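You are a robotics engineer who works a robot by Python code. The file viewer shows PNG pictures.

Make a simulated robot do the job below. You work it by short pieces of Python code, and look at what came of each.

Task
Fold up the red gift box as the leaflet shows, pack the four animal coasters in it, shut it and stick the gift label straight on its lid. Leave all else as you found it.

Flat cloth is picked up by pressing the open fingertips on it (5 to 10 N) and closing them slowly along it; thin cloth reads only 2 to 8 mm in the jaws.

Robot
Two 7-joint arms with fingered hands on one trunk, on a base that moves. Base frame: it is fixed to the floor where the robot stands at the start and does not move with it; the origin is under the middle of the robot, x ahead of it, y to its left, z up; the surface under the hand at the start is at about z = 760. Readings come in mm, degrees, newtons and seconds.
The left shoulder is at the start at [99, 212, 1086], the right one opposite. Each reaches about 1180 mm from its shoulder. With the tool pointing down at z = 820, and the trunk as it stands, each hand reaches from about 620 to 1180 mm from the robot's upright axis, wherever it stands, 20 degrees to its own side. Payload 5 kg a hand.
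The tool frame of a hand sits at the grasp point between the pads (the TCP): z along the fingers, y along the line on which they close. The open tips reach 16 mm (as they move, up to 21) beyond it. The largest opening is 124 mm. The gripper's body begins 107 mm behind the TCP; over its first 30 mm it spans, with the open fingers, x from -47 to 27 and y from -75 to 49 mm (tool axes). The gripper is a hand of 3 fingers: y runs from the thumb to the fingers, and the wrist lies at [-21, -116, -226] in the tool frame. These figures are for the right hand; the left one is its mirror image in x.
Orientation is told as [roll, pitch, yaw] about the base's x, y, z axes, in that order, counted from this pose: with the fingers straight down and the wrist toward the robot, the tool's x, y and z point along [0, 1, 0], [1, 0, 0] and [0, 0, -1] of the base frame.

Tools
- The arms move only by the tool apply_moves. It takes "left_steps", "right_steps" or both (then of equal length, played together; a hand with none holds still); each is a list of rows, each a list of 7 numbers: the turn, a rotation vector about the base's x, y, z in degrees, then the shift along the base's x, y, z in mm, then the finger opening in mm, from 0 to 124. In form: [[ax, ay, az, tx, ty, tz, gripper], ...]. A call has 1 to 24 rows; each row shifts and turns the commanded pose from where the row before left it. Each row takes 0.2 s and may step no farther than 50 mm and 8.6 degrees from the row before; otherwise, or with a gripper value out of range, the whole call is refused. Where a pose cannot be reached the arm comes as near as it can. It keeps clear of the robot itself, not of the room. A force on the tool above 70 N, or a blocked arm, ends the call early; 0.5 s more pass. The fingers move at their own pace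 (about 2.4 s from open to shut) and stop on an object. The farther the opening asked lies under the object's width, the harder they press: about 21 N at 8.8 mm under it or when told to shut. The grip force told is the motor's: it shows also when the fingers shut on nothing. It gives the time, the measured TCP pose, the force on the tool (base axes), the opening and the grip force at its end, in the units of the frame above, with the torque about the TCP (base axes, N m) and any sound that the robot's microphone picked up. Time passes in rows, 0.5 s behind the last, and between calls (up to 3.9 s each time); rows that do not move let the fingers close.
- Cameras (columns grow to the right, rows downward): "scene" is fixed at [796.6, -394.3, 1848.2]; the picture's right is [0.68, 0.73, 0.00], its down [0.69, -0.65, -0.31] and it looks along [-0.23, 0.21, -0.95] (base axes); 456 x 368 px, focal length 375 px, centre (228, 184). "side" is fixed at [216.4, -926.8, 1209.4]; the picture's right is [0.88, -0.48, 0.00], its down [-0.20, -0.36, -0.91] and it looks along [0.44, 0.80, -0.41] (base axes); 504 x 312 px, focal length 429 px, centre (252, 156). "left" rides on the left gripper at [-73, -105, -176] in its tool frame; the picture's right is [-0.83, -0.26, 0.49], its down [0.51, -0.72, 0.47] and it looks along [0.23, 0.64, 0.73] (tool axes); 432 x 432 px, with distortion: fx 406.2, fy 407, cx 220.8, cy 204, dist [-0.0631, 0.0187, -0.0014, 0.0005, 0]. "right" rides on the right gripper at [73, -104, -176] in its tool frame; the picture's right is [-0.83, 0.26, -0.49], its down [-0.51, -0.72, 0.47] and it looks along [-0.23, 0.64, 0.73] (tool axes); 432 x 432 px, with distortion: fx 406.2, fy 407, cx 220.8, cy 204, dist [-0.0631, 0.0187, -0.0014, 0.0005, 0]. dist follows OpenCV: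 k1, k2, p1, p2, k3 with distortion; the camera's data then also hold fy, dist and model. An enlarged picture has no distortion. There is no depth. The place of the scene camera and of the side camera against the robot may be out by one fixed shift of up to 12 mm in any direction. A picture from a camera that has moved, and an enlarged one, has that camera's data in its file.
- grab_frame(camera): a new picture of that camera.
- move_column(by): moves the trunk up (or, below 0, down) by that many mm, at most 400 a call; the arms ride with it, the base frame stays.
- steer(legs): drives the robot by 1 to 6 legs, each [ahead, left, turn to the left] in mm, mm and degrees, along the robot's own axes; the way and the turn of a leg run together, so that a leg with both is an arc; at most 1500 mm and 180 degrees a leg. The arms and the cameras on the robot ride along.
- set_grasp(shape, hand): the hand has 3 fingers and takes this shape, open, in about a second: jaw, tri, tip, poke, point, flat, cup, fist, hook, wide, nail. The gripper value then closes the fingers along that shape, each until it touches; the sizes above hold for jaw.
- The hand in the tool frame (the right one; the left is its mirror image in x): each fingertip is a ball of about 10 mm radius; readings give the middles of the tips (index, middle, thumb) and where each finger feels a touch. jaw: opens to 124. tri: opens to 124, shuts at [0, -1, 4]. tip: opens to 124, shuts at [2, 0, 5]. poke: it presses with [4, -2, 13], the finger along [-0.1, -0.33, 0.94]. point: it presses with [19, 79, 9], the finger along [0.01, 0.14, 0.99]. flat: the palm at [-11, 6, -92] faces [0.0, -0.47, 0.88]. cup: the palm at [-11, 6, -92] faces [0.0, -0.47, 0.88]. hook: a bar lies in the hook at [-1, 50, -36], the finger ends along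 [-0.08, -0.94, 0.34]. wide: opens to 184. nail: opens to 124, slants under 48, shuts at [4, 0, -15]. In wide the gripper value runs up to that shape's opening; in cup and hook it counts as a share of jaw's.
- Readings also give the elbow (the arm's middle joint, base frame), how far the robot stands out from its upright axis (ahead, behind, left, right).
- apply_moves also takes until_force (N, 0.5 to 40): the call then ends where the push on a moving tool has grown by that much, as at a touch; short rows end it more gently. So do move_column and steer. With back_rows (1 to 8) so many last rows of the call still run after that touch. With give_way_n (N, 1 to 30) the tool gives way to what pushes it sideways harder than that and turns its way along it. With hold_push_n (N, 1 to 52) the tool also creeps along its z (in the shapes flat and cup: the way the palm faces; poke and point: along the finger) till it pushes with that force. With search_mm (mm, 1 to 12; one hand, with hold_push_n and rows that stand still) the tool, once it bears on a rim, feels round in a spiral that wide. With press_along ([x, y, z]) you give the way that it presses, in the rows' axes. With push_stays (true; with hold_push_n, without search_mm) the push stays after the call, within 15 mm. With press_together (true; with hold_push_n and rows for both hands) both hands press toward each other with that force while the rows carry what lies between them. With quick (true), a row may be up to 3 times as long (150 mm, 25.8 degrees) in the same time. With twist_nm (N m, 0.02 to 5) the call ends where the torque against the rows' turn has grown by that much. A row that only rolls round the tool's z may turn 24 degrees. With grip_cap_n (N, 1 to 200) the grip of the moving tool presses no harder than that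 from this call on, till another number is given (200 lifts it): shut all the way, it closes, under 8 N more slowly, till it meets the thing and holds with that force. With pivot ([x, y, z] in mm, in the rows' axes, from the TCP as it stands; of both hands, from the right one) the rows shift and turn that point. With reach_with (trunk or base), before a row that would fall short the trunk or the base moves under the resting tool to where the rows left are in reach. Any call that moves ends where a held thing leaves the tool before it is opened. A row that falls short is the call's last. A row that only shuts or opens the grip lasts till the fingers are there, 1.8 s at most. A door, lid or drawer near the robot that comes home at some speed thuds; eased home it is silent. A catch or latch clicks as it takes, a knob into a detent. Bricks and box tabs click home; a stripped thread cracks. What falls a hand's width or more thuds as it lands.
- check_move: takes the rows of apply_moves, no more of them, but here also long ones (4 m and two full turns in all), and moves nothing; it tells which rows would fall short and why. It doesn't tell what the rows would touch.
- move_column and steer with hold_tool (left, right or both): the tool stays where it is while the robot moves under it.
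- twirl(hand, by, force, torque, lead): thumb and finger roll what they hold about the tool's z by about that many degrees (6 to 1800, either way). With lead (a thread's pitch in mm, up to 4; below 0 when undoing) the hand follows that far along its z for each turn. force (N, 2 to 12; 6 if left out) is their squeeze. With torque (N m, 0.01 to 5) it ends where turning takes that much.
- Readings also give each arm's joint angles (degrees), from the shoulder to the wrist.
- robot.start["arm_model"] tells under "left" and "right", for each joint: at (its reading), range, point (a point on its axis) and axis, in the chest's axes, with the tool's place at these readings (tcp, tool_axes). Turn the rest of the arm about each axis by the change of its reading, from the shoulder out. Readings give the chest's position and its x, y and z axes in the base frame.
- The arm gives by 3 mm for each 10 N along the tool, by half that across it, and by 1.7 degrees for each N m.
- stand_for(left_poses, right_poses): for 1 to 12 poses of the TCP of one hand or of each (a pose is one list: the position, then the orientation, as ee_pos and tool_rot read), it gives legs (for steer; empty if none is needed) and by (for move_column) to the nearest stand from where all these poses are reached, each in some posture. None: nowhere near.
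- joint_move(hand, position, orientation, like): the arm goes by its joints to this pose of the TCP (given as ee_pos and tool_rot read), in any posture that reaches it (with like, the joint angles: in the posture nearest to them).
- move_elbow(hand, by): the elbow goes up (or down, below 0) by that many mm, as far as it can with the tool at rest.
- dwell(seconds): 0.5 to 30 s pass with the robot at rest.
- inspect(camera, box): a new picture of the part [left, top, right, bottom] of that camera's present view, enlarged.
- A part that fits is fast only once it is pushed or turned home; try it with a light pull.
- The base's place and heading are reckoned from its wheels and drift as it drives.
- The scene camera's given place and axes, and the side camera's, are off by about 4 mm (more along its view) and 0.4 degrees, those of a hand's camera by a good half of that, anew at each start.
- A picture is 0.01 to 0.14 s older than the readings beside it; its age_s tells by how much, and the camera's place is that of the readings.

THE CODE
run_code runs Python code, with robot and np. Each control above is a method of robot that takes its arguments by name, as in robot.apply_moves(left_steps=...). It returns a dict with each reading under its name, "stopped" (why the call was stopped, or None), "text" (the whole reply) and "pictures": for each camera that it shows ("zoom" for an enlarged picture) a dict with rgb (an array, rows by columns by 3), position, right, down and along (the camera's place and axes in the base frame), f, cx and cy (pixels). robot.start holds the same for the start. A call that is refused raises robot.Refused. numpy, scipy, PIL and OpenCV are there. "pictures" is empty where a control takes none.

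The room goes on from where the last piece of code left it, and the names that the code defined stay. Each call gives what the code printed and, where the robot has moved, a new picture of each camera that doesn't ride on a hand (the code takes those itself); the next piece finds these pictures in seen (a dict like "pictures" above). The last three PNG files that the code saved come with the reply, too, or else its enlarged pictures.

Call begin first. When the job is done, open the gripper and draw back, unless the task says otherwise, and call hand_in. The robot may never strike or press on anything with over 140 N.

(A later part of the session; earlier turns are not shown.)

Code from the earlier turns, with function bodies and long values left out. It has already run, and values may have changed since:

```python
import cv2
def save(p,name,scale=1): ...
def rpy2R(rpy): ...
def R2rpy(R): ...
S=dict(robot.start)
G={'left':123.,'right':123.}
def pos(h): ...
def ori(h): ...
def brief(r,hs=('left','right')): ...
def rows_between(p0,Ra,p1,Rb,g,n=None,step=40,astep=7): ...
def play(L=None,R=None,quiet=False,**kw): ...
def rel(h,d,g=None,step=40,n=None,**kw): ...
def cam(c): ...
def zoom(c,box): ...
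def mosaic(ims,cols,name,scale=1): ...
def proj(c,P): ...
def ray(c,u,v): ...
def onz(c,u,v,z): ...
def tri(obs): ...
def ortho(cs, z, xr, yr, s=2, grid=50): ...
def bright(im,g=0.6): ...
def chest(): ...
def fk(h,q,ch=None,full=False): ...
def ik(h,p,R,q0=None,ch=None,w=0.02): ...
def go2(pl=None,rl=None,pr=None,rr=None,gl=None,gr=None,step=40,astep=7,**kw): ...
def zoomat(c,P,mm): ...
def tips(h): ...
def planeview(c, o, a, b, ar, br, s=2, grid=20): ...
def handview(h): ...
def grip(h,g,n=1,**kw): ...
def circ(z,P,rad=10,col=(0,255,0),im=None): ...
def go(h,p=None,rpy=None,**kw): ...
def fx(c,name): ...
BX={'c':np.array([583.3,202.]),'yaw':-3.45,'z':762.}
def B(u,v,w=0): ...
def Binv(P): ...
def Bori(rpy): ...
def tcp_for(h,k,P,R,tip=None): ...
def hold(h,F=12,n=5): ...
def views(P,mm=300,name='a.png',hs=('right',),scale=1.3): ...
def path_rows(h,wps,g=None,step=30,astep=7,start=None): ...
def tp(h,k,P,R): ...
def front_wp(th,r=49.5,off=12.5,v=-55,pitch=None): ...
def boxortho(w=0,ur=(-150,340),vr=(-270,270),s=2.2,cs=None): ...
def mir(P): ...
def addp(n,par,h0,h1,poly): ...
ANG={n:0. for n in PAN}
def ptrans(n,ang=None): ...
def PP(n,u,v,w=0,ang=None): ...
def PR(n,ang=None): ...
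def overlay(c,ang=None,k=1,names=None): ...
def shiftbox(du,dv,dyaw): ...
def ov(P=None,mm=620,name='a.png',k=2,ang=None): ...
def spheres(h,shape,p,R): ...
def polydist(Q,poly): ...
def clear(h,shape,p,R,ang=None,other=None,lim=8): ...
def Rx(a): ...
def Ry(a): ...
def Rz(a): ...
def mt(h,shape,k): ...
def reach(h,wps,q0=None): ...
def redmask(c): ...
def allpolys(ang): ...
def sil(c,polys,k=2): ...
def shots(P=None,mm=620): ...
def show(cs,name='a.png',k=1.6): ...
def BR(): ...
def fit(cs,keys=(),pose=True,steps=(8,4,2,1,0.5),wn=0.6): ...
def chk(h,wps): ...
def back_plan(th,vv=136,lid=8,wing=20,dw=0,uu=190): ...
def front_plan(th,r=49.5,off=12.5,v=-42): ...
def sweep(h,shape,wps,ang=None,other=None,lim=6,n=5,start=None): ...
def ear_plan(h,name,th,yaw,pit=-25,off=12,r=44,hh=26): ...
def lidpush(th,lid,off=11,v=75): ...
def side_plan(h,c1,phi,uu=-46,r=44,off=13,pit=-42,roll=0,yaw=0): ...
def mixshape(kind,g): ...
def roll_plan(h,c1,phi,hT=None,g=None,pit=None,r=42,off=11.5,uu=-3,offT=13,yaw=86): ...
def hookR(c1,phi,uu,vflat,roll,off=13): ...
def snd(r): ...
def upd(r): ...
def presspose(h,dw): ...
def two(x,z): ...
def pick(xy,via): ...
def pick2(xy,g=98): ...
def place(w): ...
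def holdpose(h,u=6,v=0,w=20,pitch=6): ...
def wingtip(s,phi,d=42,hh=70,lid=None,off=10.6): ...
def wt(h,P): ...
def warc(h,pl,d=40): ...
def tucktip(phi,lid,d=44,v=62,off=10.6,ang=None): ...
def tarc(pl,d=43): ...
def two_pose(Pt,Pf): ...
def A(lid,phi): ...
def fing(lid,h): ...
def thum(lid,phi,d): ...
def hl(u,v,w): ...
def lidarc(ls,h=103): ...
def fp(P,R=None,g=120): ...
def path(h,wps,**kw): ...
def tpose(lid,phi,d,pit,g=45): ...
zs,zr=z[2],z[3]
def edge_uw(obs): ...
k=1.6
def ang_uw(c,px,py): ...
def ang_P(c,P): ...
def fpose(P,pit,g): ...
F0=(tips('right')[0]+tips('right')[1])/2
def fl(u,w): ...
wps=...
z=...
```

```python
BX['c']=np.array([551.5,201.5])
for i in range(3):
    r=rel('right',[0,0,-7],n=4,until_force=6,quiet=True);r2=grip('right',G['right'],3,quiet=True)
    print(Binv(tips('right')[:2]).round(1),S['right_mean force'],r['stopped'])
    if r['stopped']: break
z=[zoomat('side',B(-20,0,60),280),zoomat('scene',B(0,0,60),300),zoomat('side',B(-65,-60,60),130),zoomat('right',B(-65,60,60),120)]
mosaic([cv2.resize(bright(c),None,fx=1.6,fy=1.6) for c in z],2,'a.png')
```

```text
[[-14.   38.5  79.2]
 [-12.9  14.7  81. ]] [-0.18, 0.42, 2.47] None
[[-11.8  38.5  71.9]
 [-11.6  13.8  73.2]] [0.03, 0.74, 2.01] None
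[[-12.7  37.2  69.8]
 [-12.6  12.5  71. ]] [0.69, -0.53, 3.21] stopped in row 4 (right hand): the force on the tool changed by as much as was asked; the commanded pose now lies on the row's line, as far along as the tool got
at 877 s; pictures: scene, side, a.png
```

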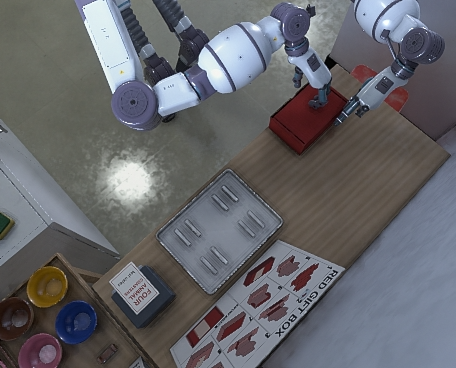

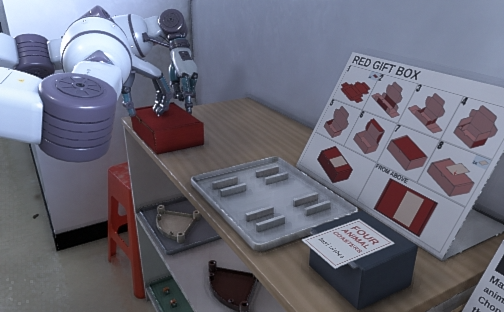

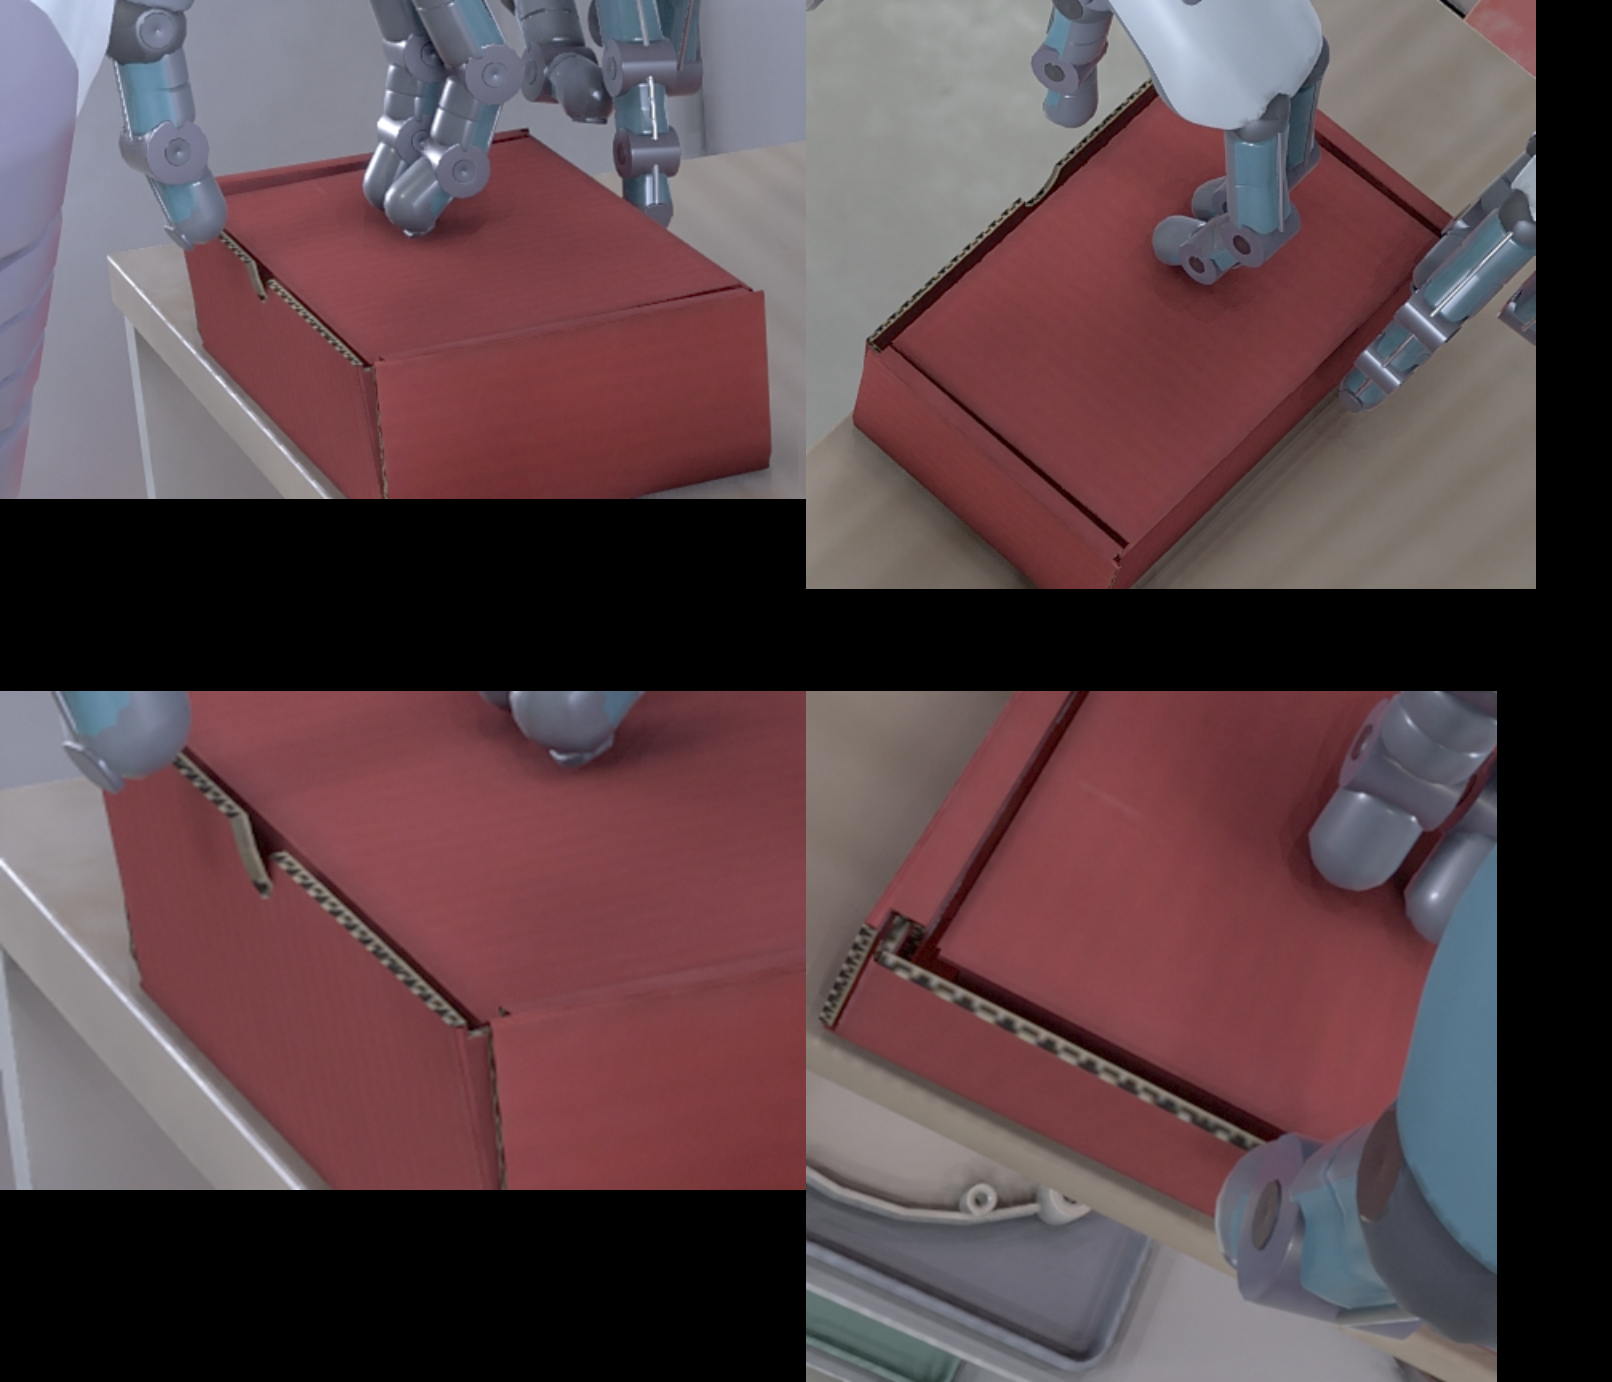

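```python
r=upd(robot.dwell(seconds=6));print(S['right_mean force'])
rel('right',[0,0,12],n=8,quiet=True);r=grip('right',G['right'],3,quiet=True);print(Binv(tips('right')[:2]).round(1),S['right_mean force'],r.get('right_touch'))
rel('right',[0,0,40],n=8,quiet=True)
z=[zoomat('side',B(-20,0,60),280),zoomat('side',B(-65,-60,60),130)]
r=upd(robot.dwell(seconds=10))
z+=[zoomat('side',B(-20,0,60),280),zoomat('side',B(-65,-60,60),130)]
mosaic([cv2.resize(bright(c),None,fx=1.6,fy=1.6) for c in z],2,'a.png')
```

```text
[0.09, 0.0, 2.08]
[[-11.8  39.1  84.5]
 [-10.9  13.4  84.9]] [-0.13, -0.1, 0.35] None
at 897 s; pictures: scene, side, a.png
```

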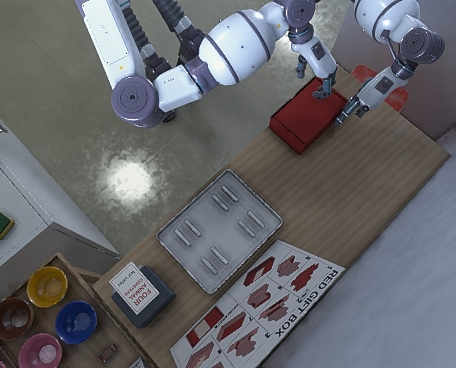

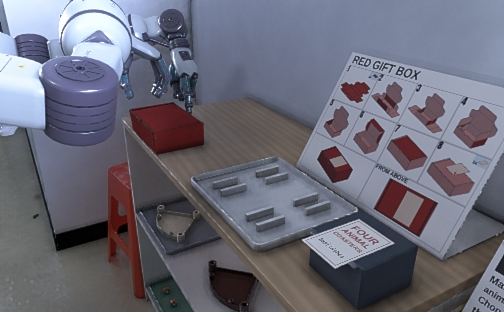

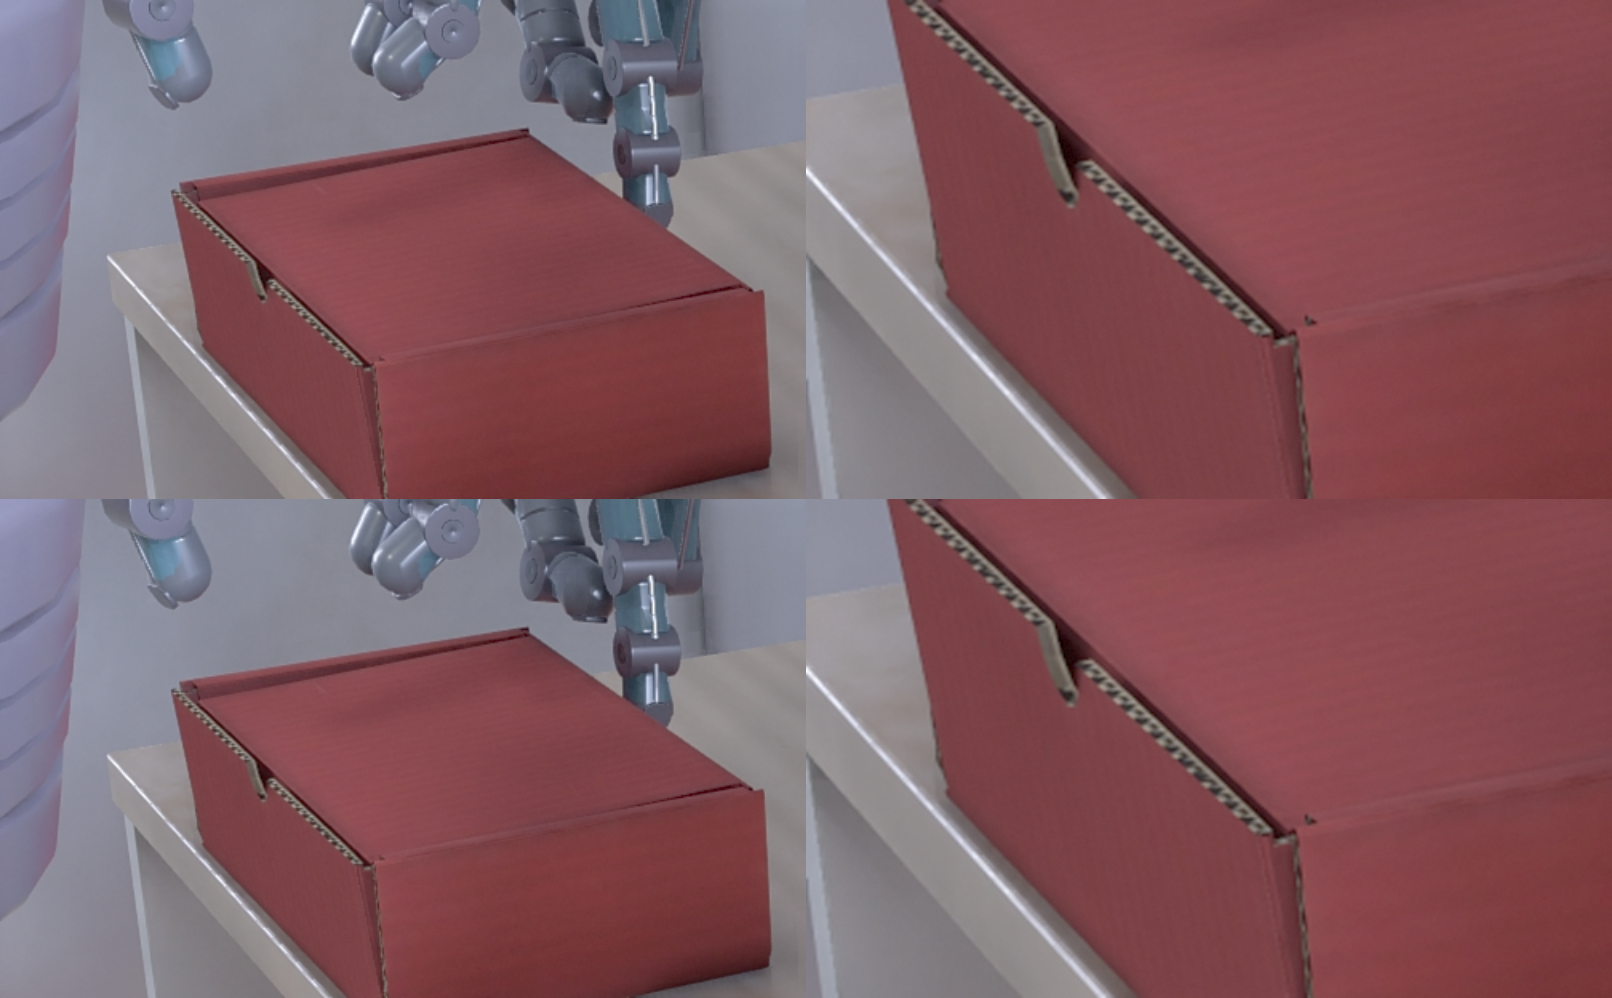

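```python
ANG['lid']=92;ANG['tuck']=86
wps=[hl(96,36,60),hl(92,60,125),hl(20,150,160)]
chk('left',wps); sweep('left','point',wps,lim=8,other=('right','jaw40',pos('right'),ori('right')))
path('left',wps,quiet=True)
c1=zoomat('scene',[600,-525,830],230); c2=zoomat('side',[600,-525,820],230); c3=zoomat('side',[560,-525,830],110)
mosaic([bright(c1),bright(c2),bright(c3)],2,'a.png',1.7)
```

```text
every row is in reach
left fingertips at the last pose, as now bent (base frame): [[569.0, 354.0, 923.0], [598.0, 444.0, 990.0], [563.0, 393.0, 957.0]]
  seg 0 0.2 ix2/back:8
at 900 s; pictures: scene, side, a.png
```

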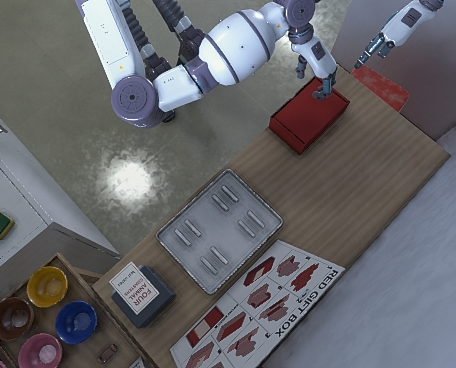

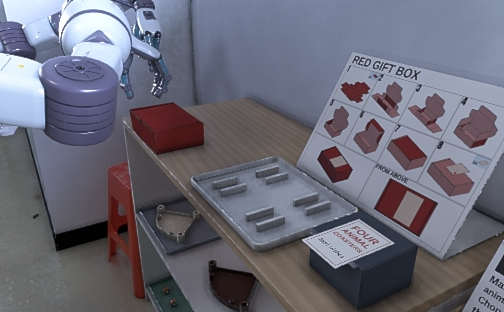

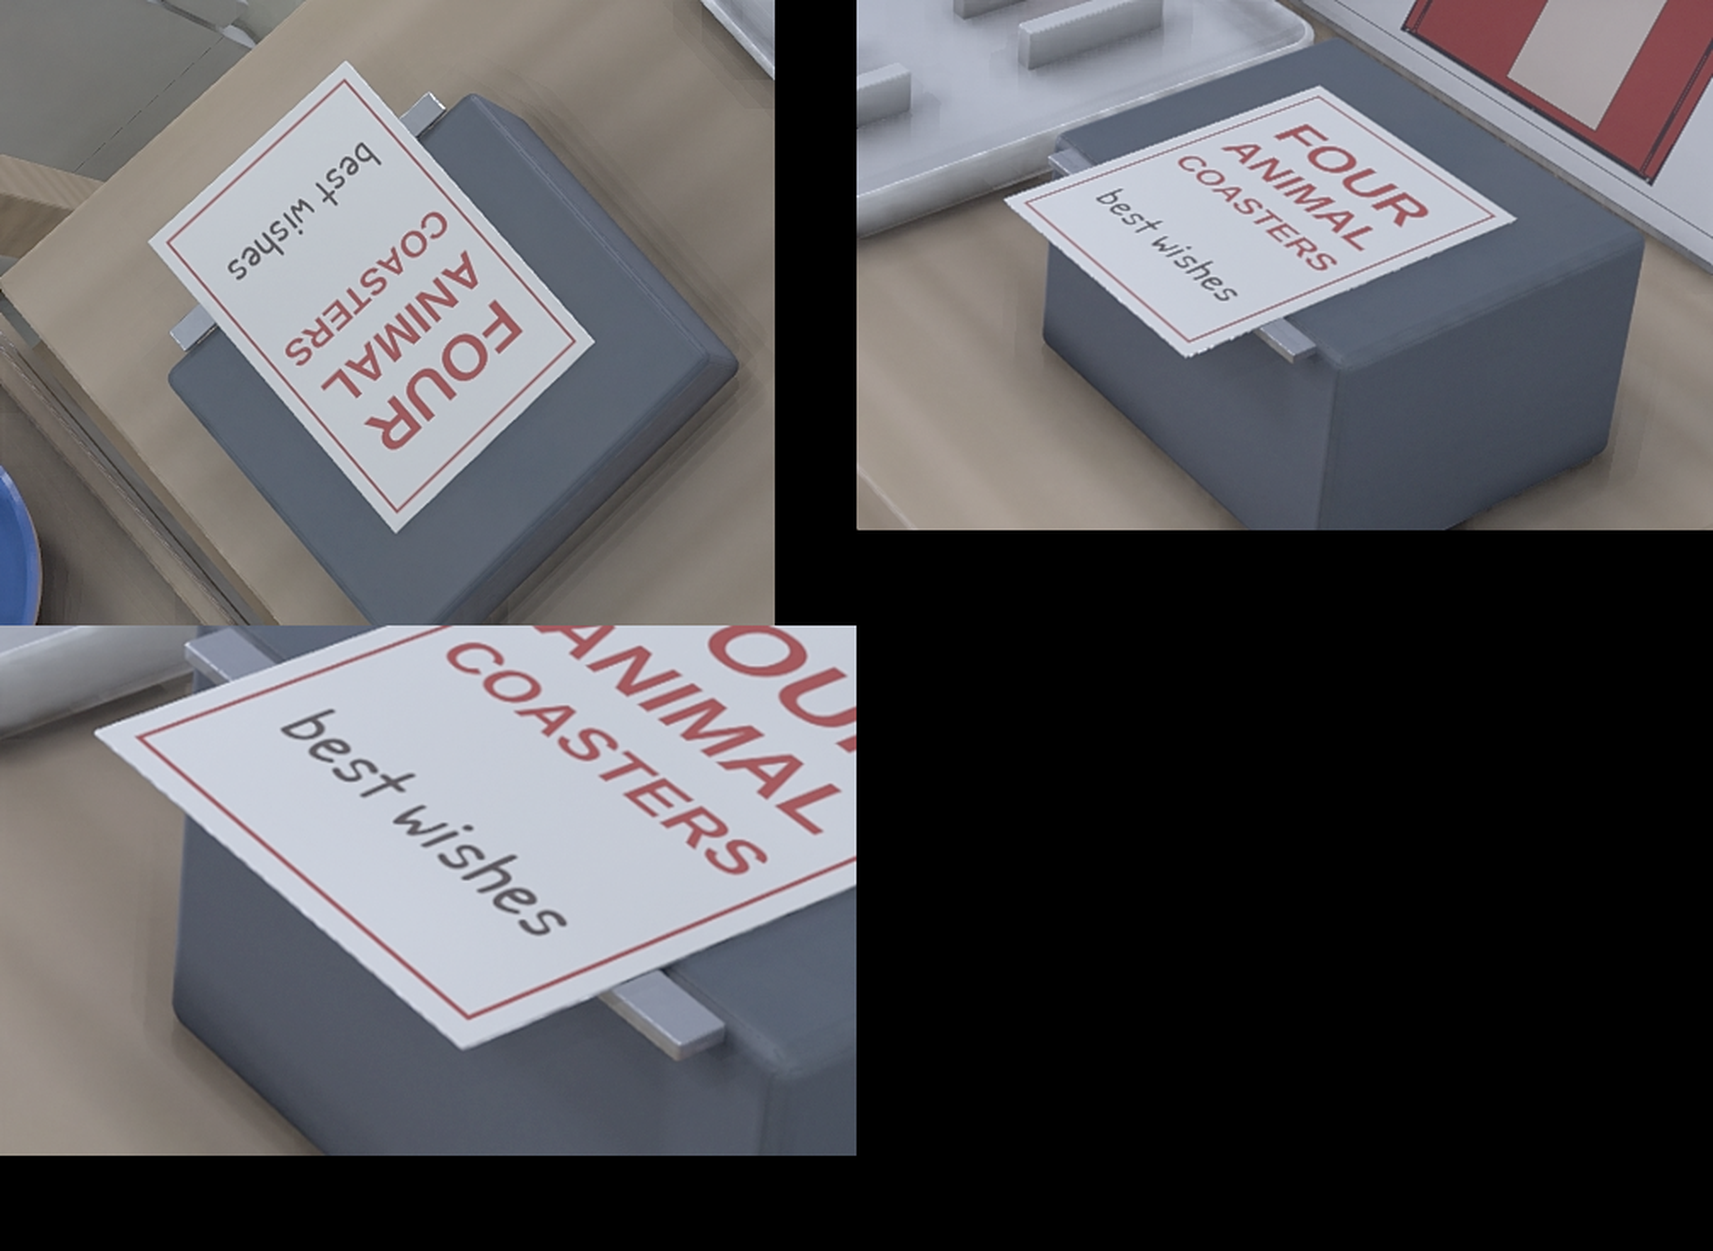

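```python
k=1.7
pts={'NL':((346,61),(1004,199)),'NR':((148,241),(1186,357)),'FR':((396,533),(1517,218)),'FL':((595,342),(1320,87)),'barL':((430,92),(1049,155)),'barR':((170,335),(1293,355))}
LC={}
for n,(a,b) in pts.items():
    LC[n],e=tri([(c1,a[0]/k,a[1]/k),(c2,b[0]/k-504,b[1]/k)]);print(n,LC[n].round(1),np.round(e,1))
d=(LC['FL']+LC['FR']-LC['NL']-LC['NR'])/2;print(np.linalg.norm(d),np.degrees(np.arctan2(d[1],d[0])),np.linalg.norm(LC['NL']-LC['NR']))
print(S['right_joint angles'],S['chest position'],S['trunk travel left (down, up)'])
print({j:(v['range'] if isinstance(v,dict) else v) for j,v in enumerate(robot.start['arm_model']['right']['joints'])} if 'joints' in robot.start['arm_model']['right'] else robot.start['arm_model']['right'])
for pit in (-50,-60,-70,-80,-90):
    R=rpy2R([0,pit,0]);p=np.array([515,-520,822.])
    out,q=reach('right',[([480,-200,900],rpy2R([0,pit/2,0])),(p,R)]);out2,q2=reach('right',[([520,-100,880],R),([545,200,840],R)],q0=q)
    print(pit,'wrist',(p+R@np.array([-21,-116,-226])).round(),out[-1],q.round(),out2[-1],q2.round())
```

```text
NL [ 535.5 -486.3  839. ] [1. 1.]
NR [ 536.6 -561.6  839.3] [1.3 1.3]
FR [ 650.  -558.8  838.8] [2.1 2.1]
FL [ 648.7 -483.5  837.6] [1.6 1.6]
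barL [ 559.5 -473.7  837.6] [1.1 1.1]
barR [ 561.5 -572.9  838. ] [2.1 2.1]
113.36068028963099 1.432341663889695 75.32701665620944
[108.9, 24.9, -71.8, 107.7, 46.2, -96.2, 71.5] [-167.3, 172.0, 1134.9] [-313.0, 251.0]
{'at': [55.41, 131.01, -24.43, 134.2, 95.14, -32.06, 38.68], 'range': [[-66.0, 170.0], [-23.0, 147.0], [-147.0, 147.0], [2.0, 144.0], [-164.0, 164.0], [-115.0, 115.0], [-172.0, 172.0]], 'point': [[20.0, -128.0, 0.0], [20.0, -211.7, 0.0], [-57.5, -320.0, 53.5], [-210.6, -582.5, 198.7], [-73.6, -561.9, 243.9], [206.1, -462.3, 289.2], [258.7, -462.3, 273.2]], 'axis': [[0.0, -1.0, 0.0], [-0.5677, 0.0, -0.8232], [-0.5402, -0.7546, 0.3725], [-0.3309, 0.5974, 0.7305], [0.9313, 0.3316, 0.1507], [0.1813, -0.7808, 0.5979], [0.957, 0.0, -0.2902]], 'slides': [False, False, False, False, False, False, False], 'tcp': [432.6, -440.9, 175.3], 'tool_axes': [[0.0001, 1.0, 0.0003], [0.8077, -0.0002, 0.5896], [0.5896, 0.0002, -0.8077]]}
-50 wrist [ 267. -540.  878.] e2 m0 el[-141, -513, 1048] [ 10.  82.   2.  92. -90. -19. 172.] e0 m27 el[69, -152, 711] [ 59.  17. -46. 116. -37. -64.  57.]
-60 wrist [ 261. -540.  834.] e0 m55 el[-167, -431, 846] [23. 54. 16. 88. -6. 12. 61.] e0 m30 el[50, -161, 705] [ 57.  18. -48. 114. -52. -58.  67.]
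-70 wrist [ 263. -540.  790.] e0 m59 el[-152, -386, 791] [28. 45. 19. 84. -4. 22. 52.] e0 m33 el[34, -162, 697] [ 55.  18. -48. 110. -69. -52.  80.]
-80 wrist [ 272. -540.  747.] e0 m62 el[-129, -354, 761] [32. 40. 20. 79.  0. 33. 44.] e0 m37 el[3, -136, 679] [ 50.  15. -44. 105.  89.  46. -85.]
-90 wrist [ 289. -540.  706.] e0 m58 el[-98, -329, 744] [37. 36. 20. 72.  3. 45. 39.] e0 m34 el[-11, -111, 670] [ 48.  11. -41.  99.  67.  46. -67.]
at 900 s; pictures: none, as the robot has not moved
```

```python
s0=fx(cam('scene'),'scene');s1=fx(cam('side'),'side')
mosaic([ortho(s0,760,(0,900),(-1000,-200),0.9,100),ortho(s0,900,(0,900),(-1000,-200),0.9,100)],2,'a.png')
for (u,v) in ((88,272),(62,205),(0,120),(2,272),(50,250)):
    print((u,v),[onz(s0,u,v,z).round() for z in (0,760,900)])
save(bright(zoom('scene',[0,110,220,288])),'b.png',1.6)
R=rpy2R([0,-86,1]);RPl=rpy2R([0,-78,1])
wps=[([480,60,900],rpy2R([0,-20,0])),([470,-200,900],rpy2R([0,-50,0])),([470,-480,880],rpy2R([0,-75,0])),([490,-524,838],R),([542,-524,838],R),([500,-524,880],R),([500,-200,900],RPl),([520,100,900],RPl),([545,200,850],RPl)]
chk('right',wps)
```

```text
(88, 272) [array([ 218., -762.,    0.]), array([ 455., -604.,  760.]), array([ 499., -575.,  900.])]
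(62, 205) [array([-143., -658.,    0.]), array([ 243., -543.,  760.]), array([ 314., -522.,  900.])]
(0, 120) [array([-775., -625.,    0.]), array([-129., -524.,  760.]), array([ -10., -505.,  900.])]
(2, 272) [array([  -66., -1064.,     0.]), array([ 288., -782.,  760.]), array([ 353., -730.,  900.])]
(50, 250) [array([   5., -834.,    0.]), array([ 330., -647.,  760.]), array([ 390., -612.,  900.])]
every row is in reach
right fingertips at the last pose, as now bent (base frame): [[557.0, 209.0, 885.0], [558.0, 184.0, 885.0], [541.0, 200.0, 814.0]]
at 900 s; pictures: scene, side, a.png, b.png
```

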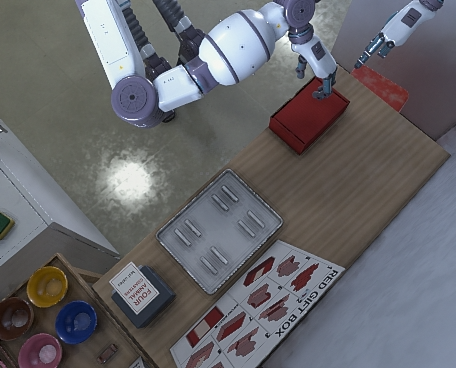

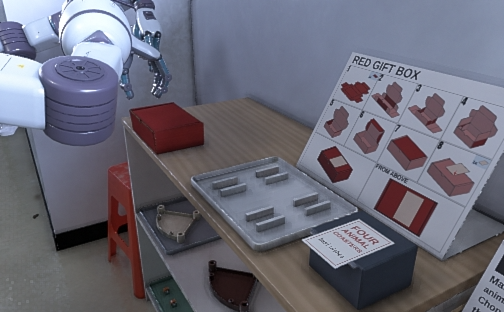

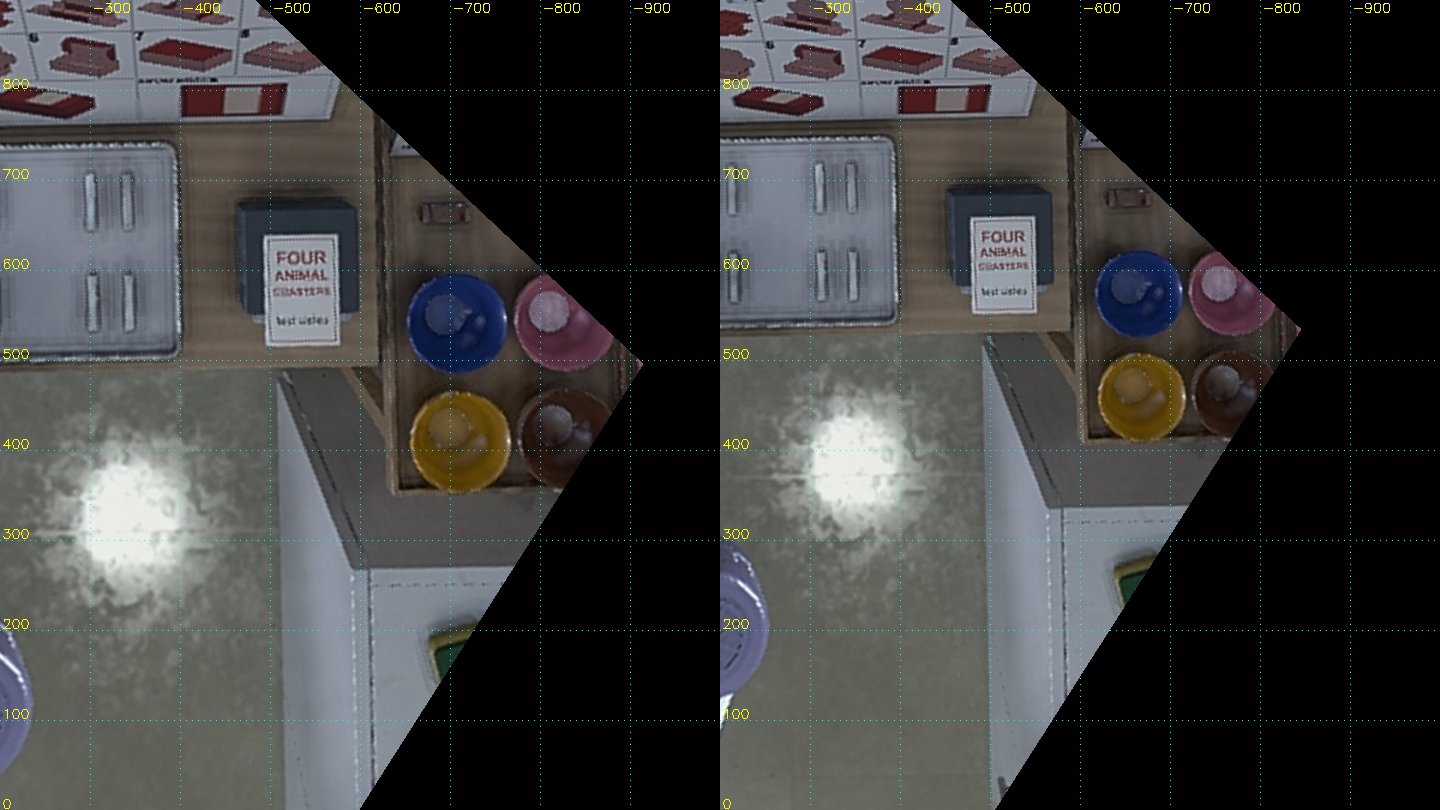

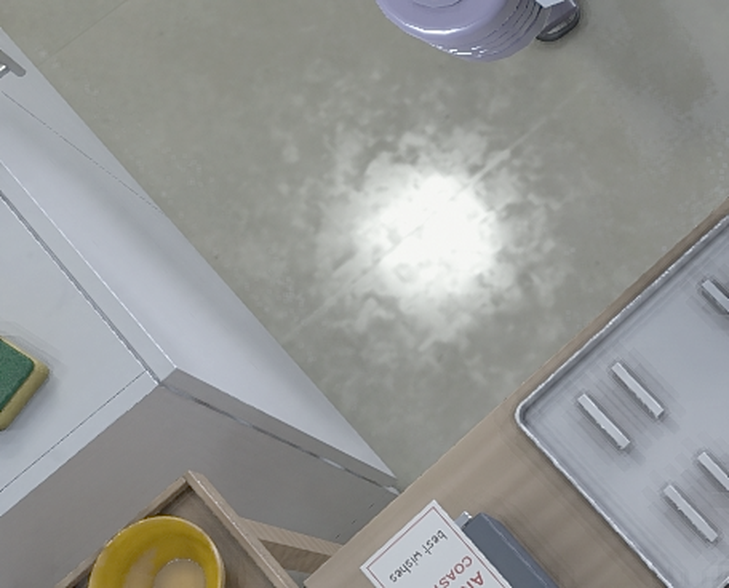

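```python
R=rpy2R([0,-82,-11])
print('wrist',(np.array([540,-524,838])+R@np.array([-21,-116,-226])).round(),(np.array([490,-514,838])+R@np.array([-21,-116,-226])).round())
pre=[([480,60,900],rpy2R([0,-20,0])),([470,-200,900],rpy2R([0,-50,-5])),([470,-440,880],rpy2R([0,-75,-11])),([490,-514,838],R),([542,-524,838],R),([500,-514,880],R)]
print(reach('right',pre))
for by,byaw in ((200,0),(120,0),(120,8),(60,0)):
    RPl=rpy2R([0,-79,-12+byaw])
    wps=pre+[([500,-200,900],RPl),([530,by-40,900],RPl),([545,by,850],RPl),([495,by+10,850],RPl)]
    print(by,byaw);chk('right',wps)
    q=reach('right',pre)[1]
    fine=[(np.array([500,-514,880])*(1-t)+np.array([545,by,880])*t,RPl) for t in np.linspace(0,1,15)]+[([545,by,850],RPl)]
    o,q=reach('right',fine,q0=q);print(o[-1],q.round())
```

```text
wrist [ 301. -498.  754.] [ 251. -488.  754.]
(['e0 m13 el[169, -382, 1016]', 'e0 m11 el[-108, -493, 974]', 'e0 m30 el[-217, -442, 870]', 'e0 m9 el[-134, -495, 973]', 'e0 m7 el[-86, -488, 966]', 'e0 m11 el[-142, -497, 979]'], array([ 22.1022532 ,  73.85697198, -11.865723  ,  92.11538519,
       -89.37723847, -54.59835622, 160.76897307]))
200 0
every row is in reach
right fingertips at the last pose, as now bent (base frame): [[508.0, 216.0, 885.0], [503.0, 192.0, 886.0], [492.0, 211.0, 814.0]]
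e0 m36 el[51, -124, 696] [ 57.  14. -53. 103. -85. -65.  85.]
120 0
every row is in reach
right fingertips at the last pose, as now bent (base frame): [[508.0, 136.0, 885.0], [503.0, 112.0, 886.0], [492.0, 131.0, 814.0]]
e0 m35 el[15, -175, 694] [ 52.  20. -46. 108. -84. -60.  88.]
120 8
every row is in reach
right fingertips at the last pose, as now bent (base frame): [[507.0, 138.0, 885.0], [506.0, 113.0, 886.0], [492.0, 130.0, 814.0]]
e0 m34 el[11, -210, 705] [ 52.  24. -45. 110. -82. -53.  93.]
60 0
every row is in reach
right fingertips at the last pose, as now bent (base frame): [[508.0, 76.0, 885.0], [503.0, 52.0, 886.0], [492.0, 71.0, 814.0]]
e0 m33 el[-12, -210, 697] [ 49.  24. -40. 111. -83. -55.  90.]
at 900 s; pictures: scene, side
```

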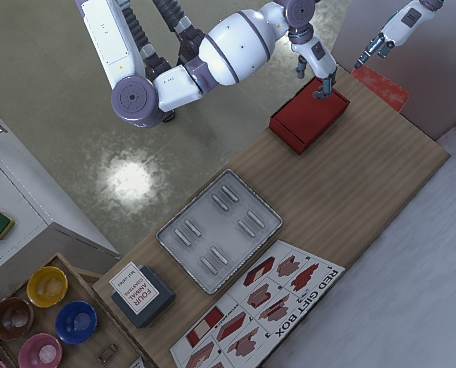

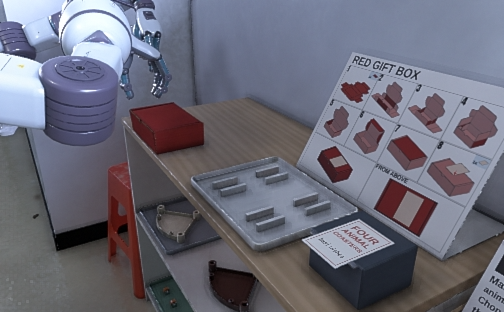

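```python
cs=shots(B(0,0,40),400); fit(cs,(),steps=(2,1,0.5))
Rq=Bori([0,-15,0])
def bp(u,w): return (B(u,3.5,w)-Rq@np.array([0,35,4.5]),Rq,52)
wps=[bp(-100,125),bp(-100,38)]
sweep('right',mixshape('jaw',52),wps+[bp(-82,38)],lim=8)
path('right',wps,quiet=True)
r=path('right',[bp(-50,38)],step=4,until_force=5)
path('right',[bp(-75,40),bp(-90,135)],quiet=True)
BX['c']=BX['c']+[30,1]
cs=shots(B(0,0,40),400); fit(cs,(),steps=(3,1.5,0.5)); show(cs,'a.png')
```

```text
fit [551.5 200.5] 1.8 {} 8191
  seg 1 0.8 md1/front:6 md2/front:6
  seg 1 1.0 md1/front:3 md2/front:6
  seg 2 0.2 md1/front:0 md2/front:2 md1/tuck:7 md1/lid:7 md2/tuck:8
  seg 2 0.4 md1/front:-4 md2/front:-2 md1/tuck:3 md1/lid:4 md2/tuck:4 md2/lid:6
  seg 2 0.6 md1/front:-7 md2/front:-5 md1/tuck:0 md1/lid:0 md2/tuck:1 md2/lid:3 ix1/front:7 ix2/front:8
  seg 2 0.8 md1/front:-11 md2/front:-9 md1/tuck:-4 md1/lid:-3 md2/tuck:-3 md2/lid:0 ix1/front:3 ix2/front:4
  seg 2 1.0 md1/front:-10 md2/front:-9 md1/tuck:-7 md1/lid:-7 md2/tuck:-6 md2/lid:-2 ix1/front:0 ix2/front:0 ix1/tuck:6 ix1/lid:7 ix2/tuck:7 ix2/lid:7
t=904.7 stop=None
 right p=[467.4, 200.0, 797.8] rot=[0.3, -15.1, 1.8] F=[-0.4, 0.4, 0.0] T=[-0.02, -0.05, -0.02] w=51.3 ff=0.0
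  +right_touch: [None, [-17.0, 64.0, -10.6], None]
  +right joints allow a turn about the tool's z of: [80.0, -260.0]
fit [599.  204.5] 8.0 {} 8135
at 906 s; pictures: scene, side, a.png
```

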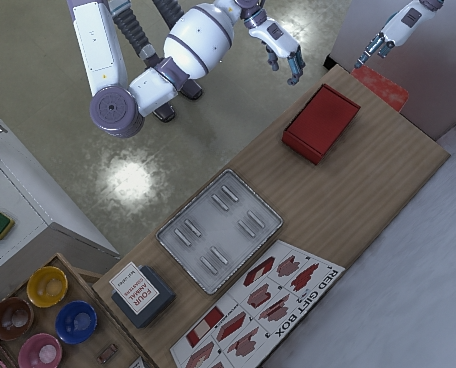

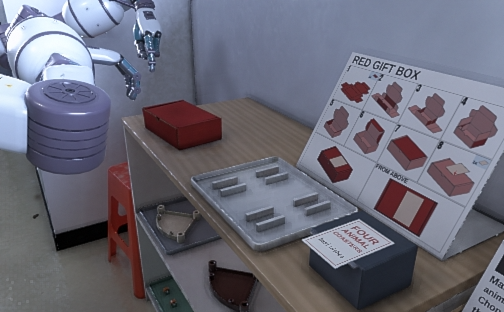

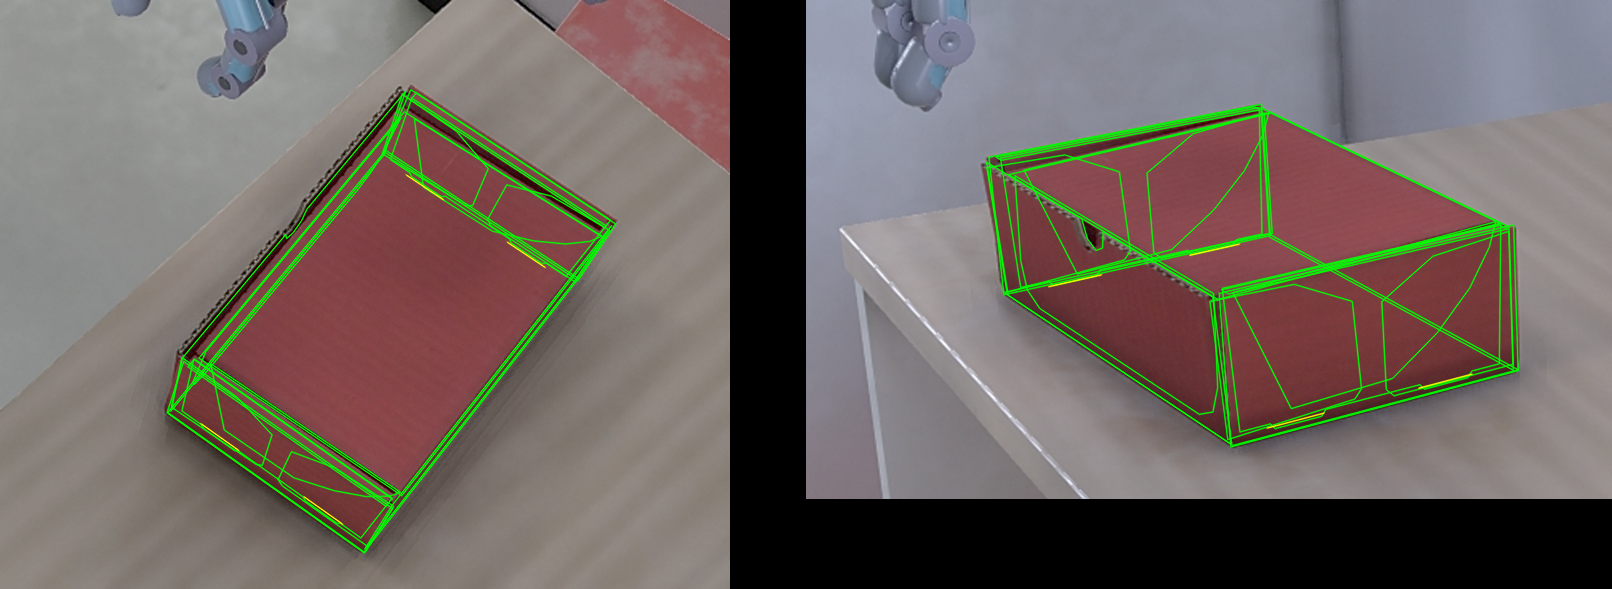

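```python
def st(h='right'): print(pos(h).round(1),S[h+'_tool_rot'],S[h+'_joint angles'],S[h+'_elbow'])
path('right',[([470,60,910],rpy2R([0,-30,0]),32),([480,-150,920],rpy2R([0,-50,-5]),32)],quiet=True);st()
r=upd(robot.move_elbow(hand='right',by=-200));st();print(r['stopped'])
path('right',[([480,-330,900],rpy2R([0,-72,-10]),32)],quiet=True);st()
RG=rpy2R([0,-84,-11])
chk('right',[([485,-500,870],RG),([495,-514,838],RG),([542,-524,838],RG)])
```

```text
[ 479.7 -150.6  917.7] [0.0, -50.1, -5.3] [91.0, 77.6, -76.4, 134.4, -19.7, -62.8, 98.3] [-29.6, -498.7, 1051.5]
[ 481.9 -150.4  917.5] [-0.1, -50.0, -5.4] [40.8, 57.1, -14.4, 134.6, -11.7, -55.1, 65.8] [-79.7, -433.9, 853.9]
None
[ 477.9 -328.6  901.2] [-0.6, -72.0, -9.1] [21.6, 36.9, 15.8, 119.3, -49.6, -15.3, 85.5] [-197.5, -335.7, 740.9]
every row is in reach
right fingertips at the last pose, as now bent (base frame): [[552.0, -517.0, 864.0], [547.0, -541.0, 864.0], [543.0, -524.0, 811.0]]
at 914 s; pictures: scene, side
```

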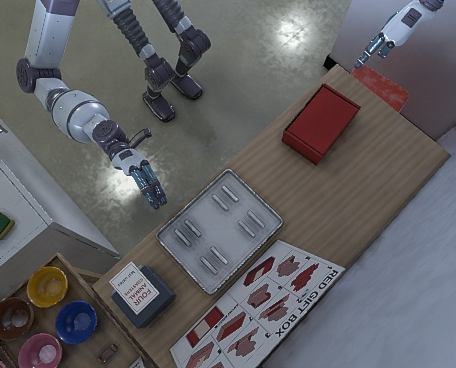

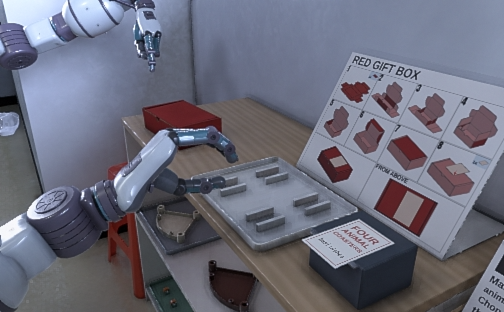

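```python
path('right',[([485,-450,880],RG,30)],quiet=True,step=25);st()
path('right',[([495,-515,838],RG,30)],quiet=True,step=15,still=2);st()
print(tips('right').round(1),S['right_fingertips'])
def mark(c,Ps,k=1.6,r=10):
    im=cv2.resize(bright(c),None,fx=k,fy=k)
    for P in Ps:
        uv=proj(c,P)[0]*k;d=(np.array(P)-c['position'])@c['along']
        cv2.circle(im,(int(uv[0]),int(uv[1])),max(2,int(r*c['f']/d*k)),(0,255,0),1)
    return im
zz=[zoomat('scene',[520,-520,838],160),zoomat('side',[520,-520,838],160),zoomat('right',[540,-524,838],160)]
ims=[mark(c,tips('right')) for c in zz]
for im,c in zip(ims,zz):
    q=(proj(c,np.array([LC[n] for n in ('NL','NR','FR','FL')]))*1.6).astype(np.int32);cv2.polylines(im,[q],True,(0,255,255),1)
mosaic(ims,2,'a.png')
```

```text
[ 485.6 -449.4  880.6] [2.0, -84.0, -12.9] [38.7, 13.1, 38.9, 100.4, -54.4, 24.8, 74.3] [-86.7, -169.9, 659.3]
[ 495.6 -515.9  838.2] [2.2, -83.9, -13.2] [43.5, 15.0, 43.7, 87.8, -51.1, 34.3, 69.2] [-53.0, -185.1, 673.9]
[[ 503.9 -508.4  861.3]
 [ 500.  -532.7  862. ]
 [ 495.6 -516.   812.3]] [[9.2, 23.6, 4.2], [-15.3, 24.7, 4.9], [-0.4, -25.7, 2.8]]
at 917 s; pictures: scene, side, a.png
```

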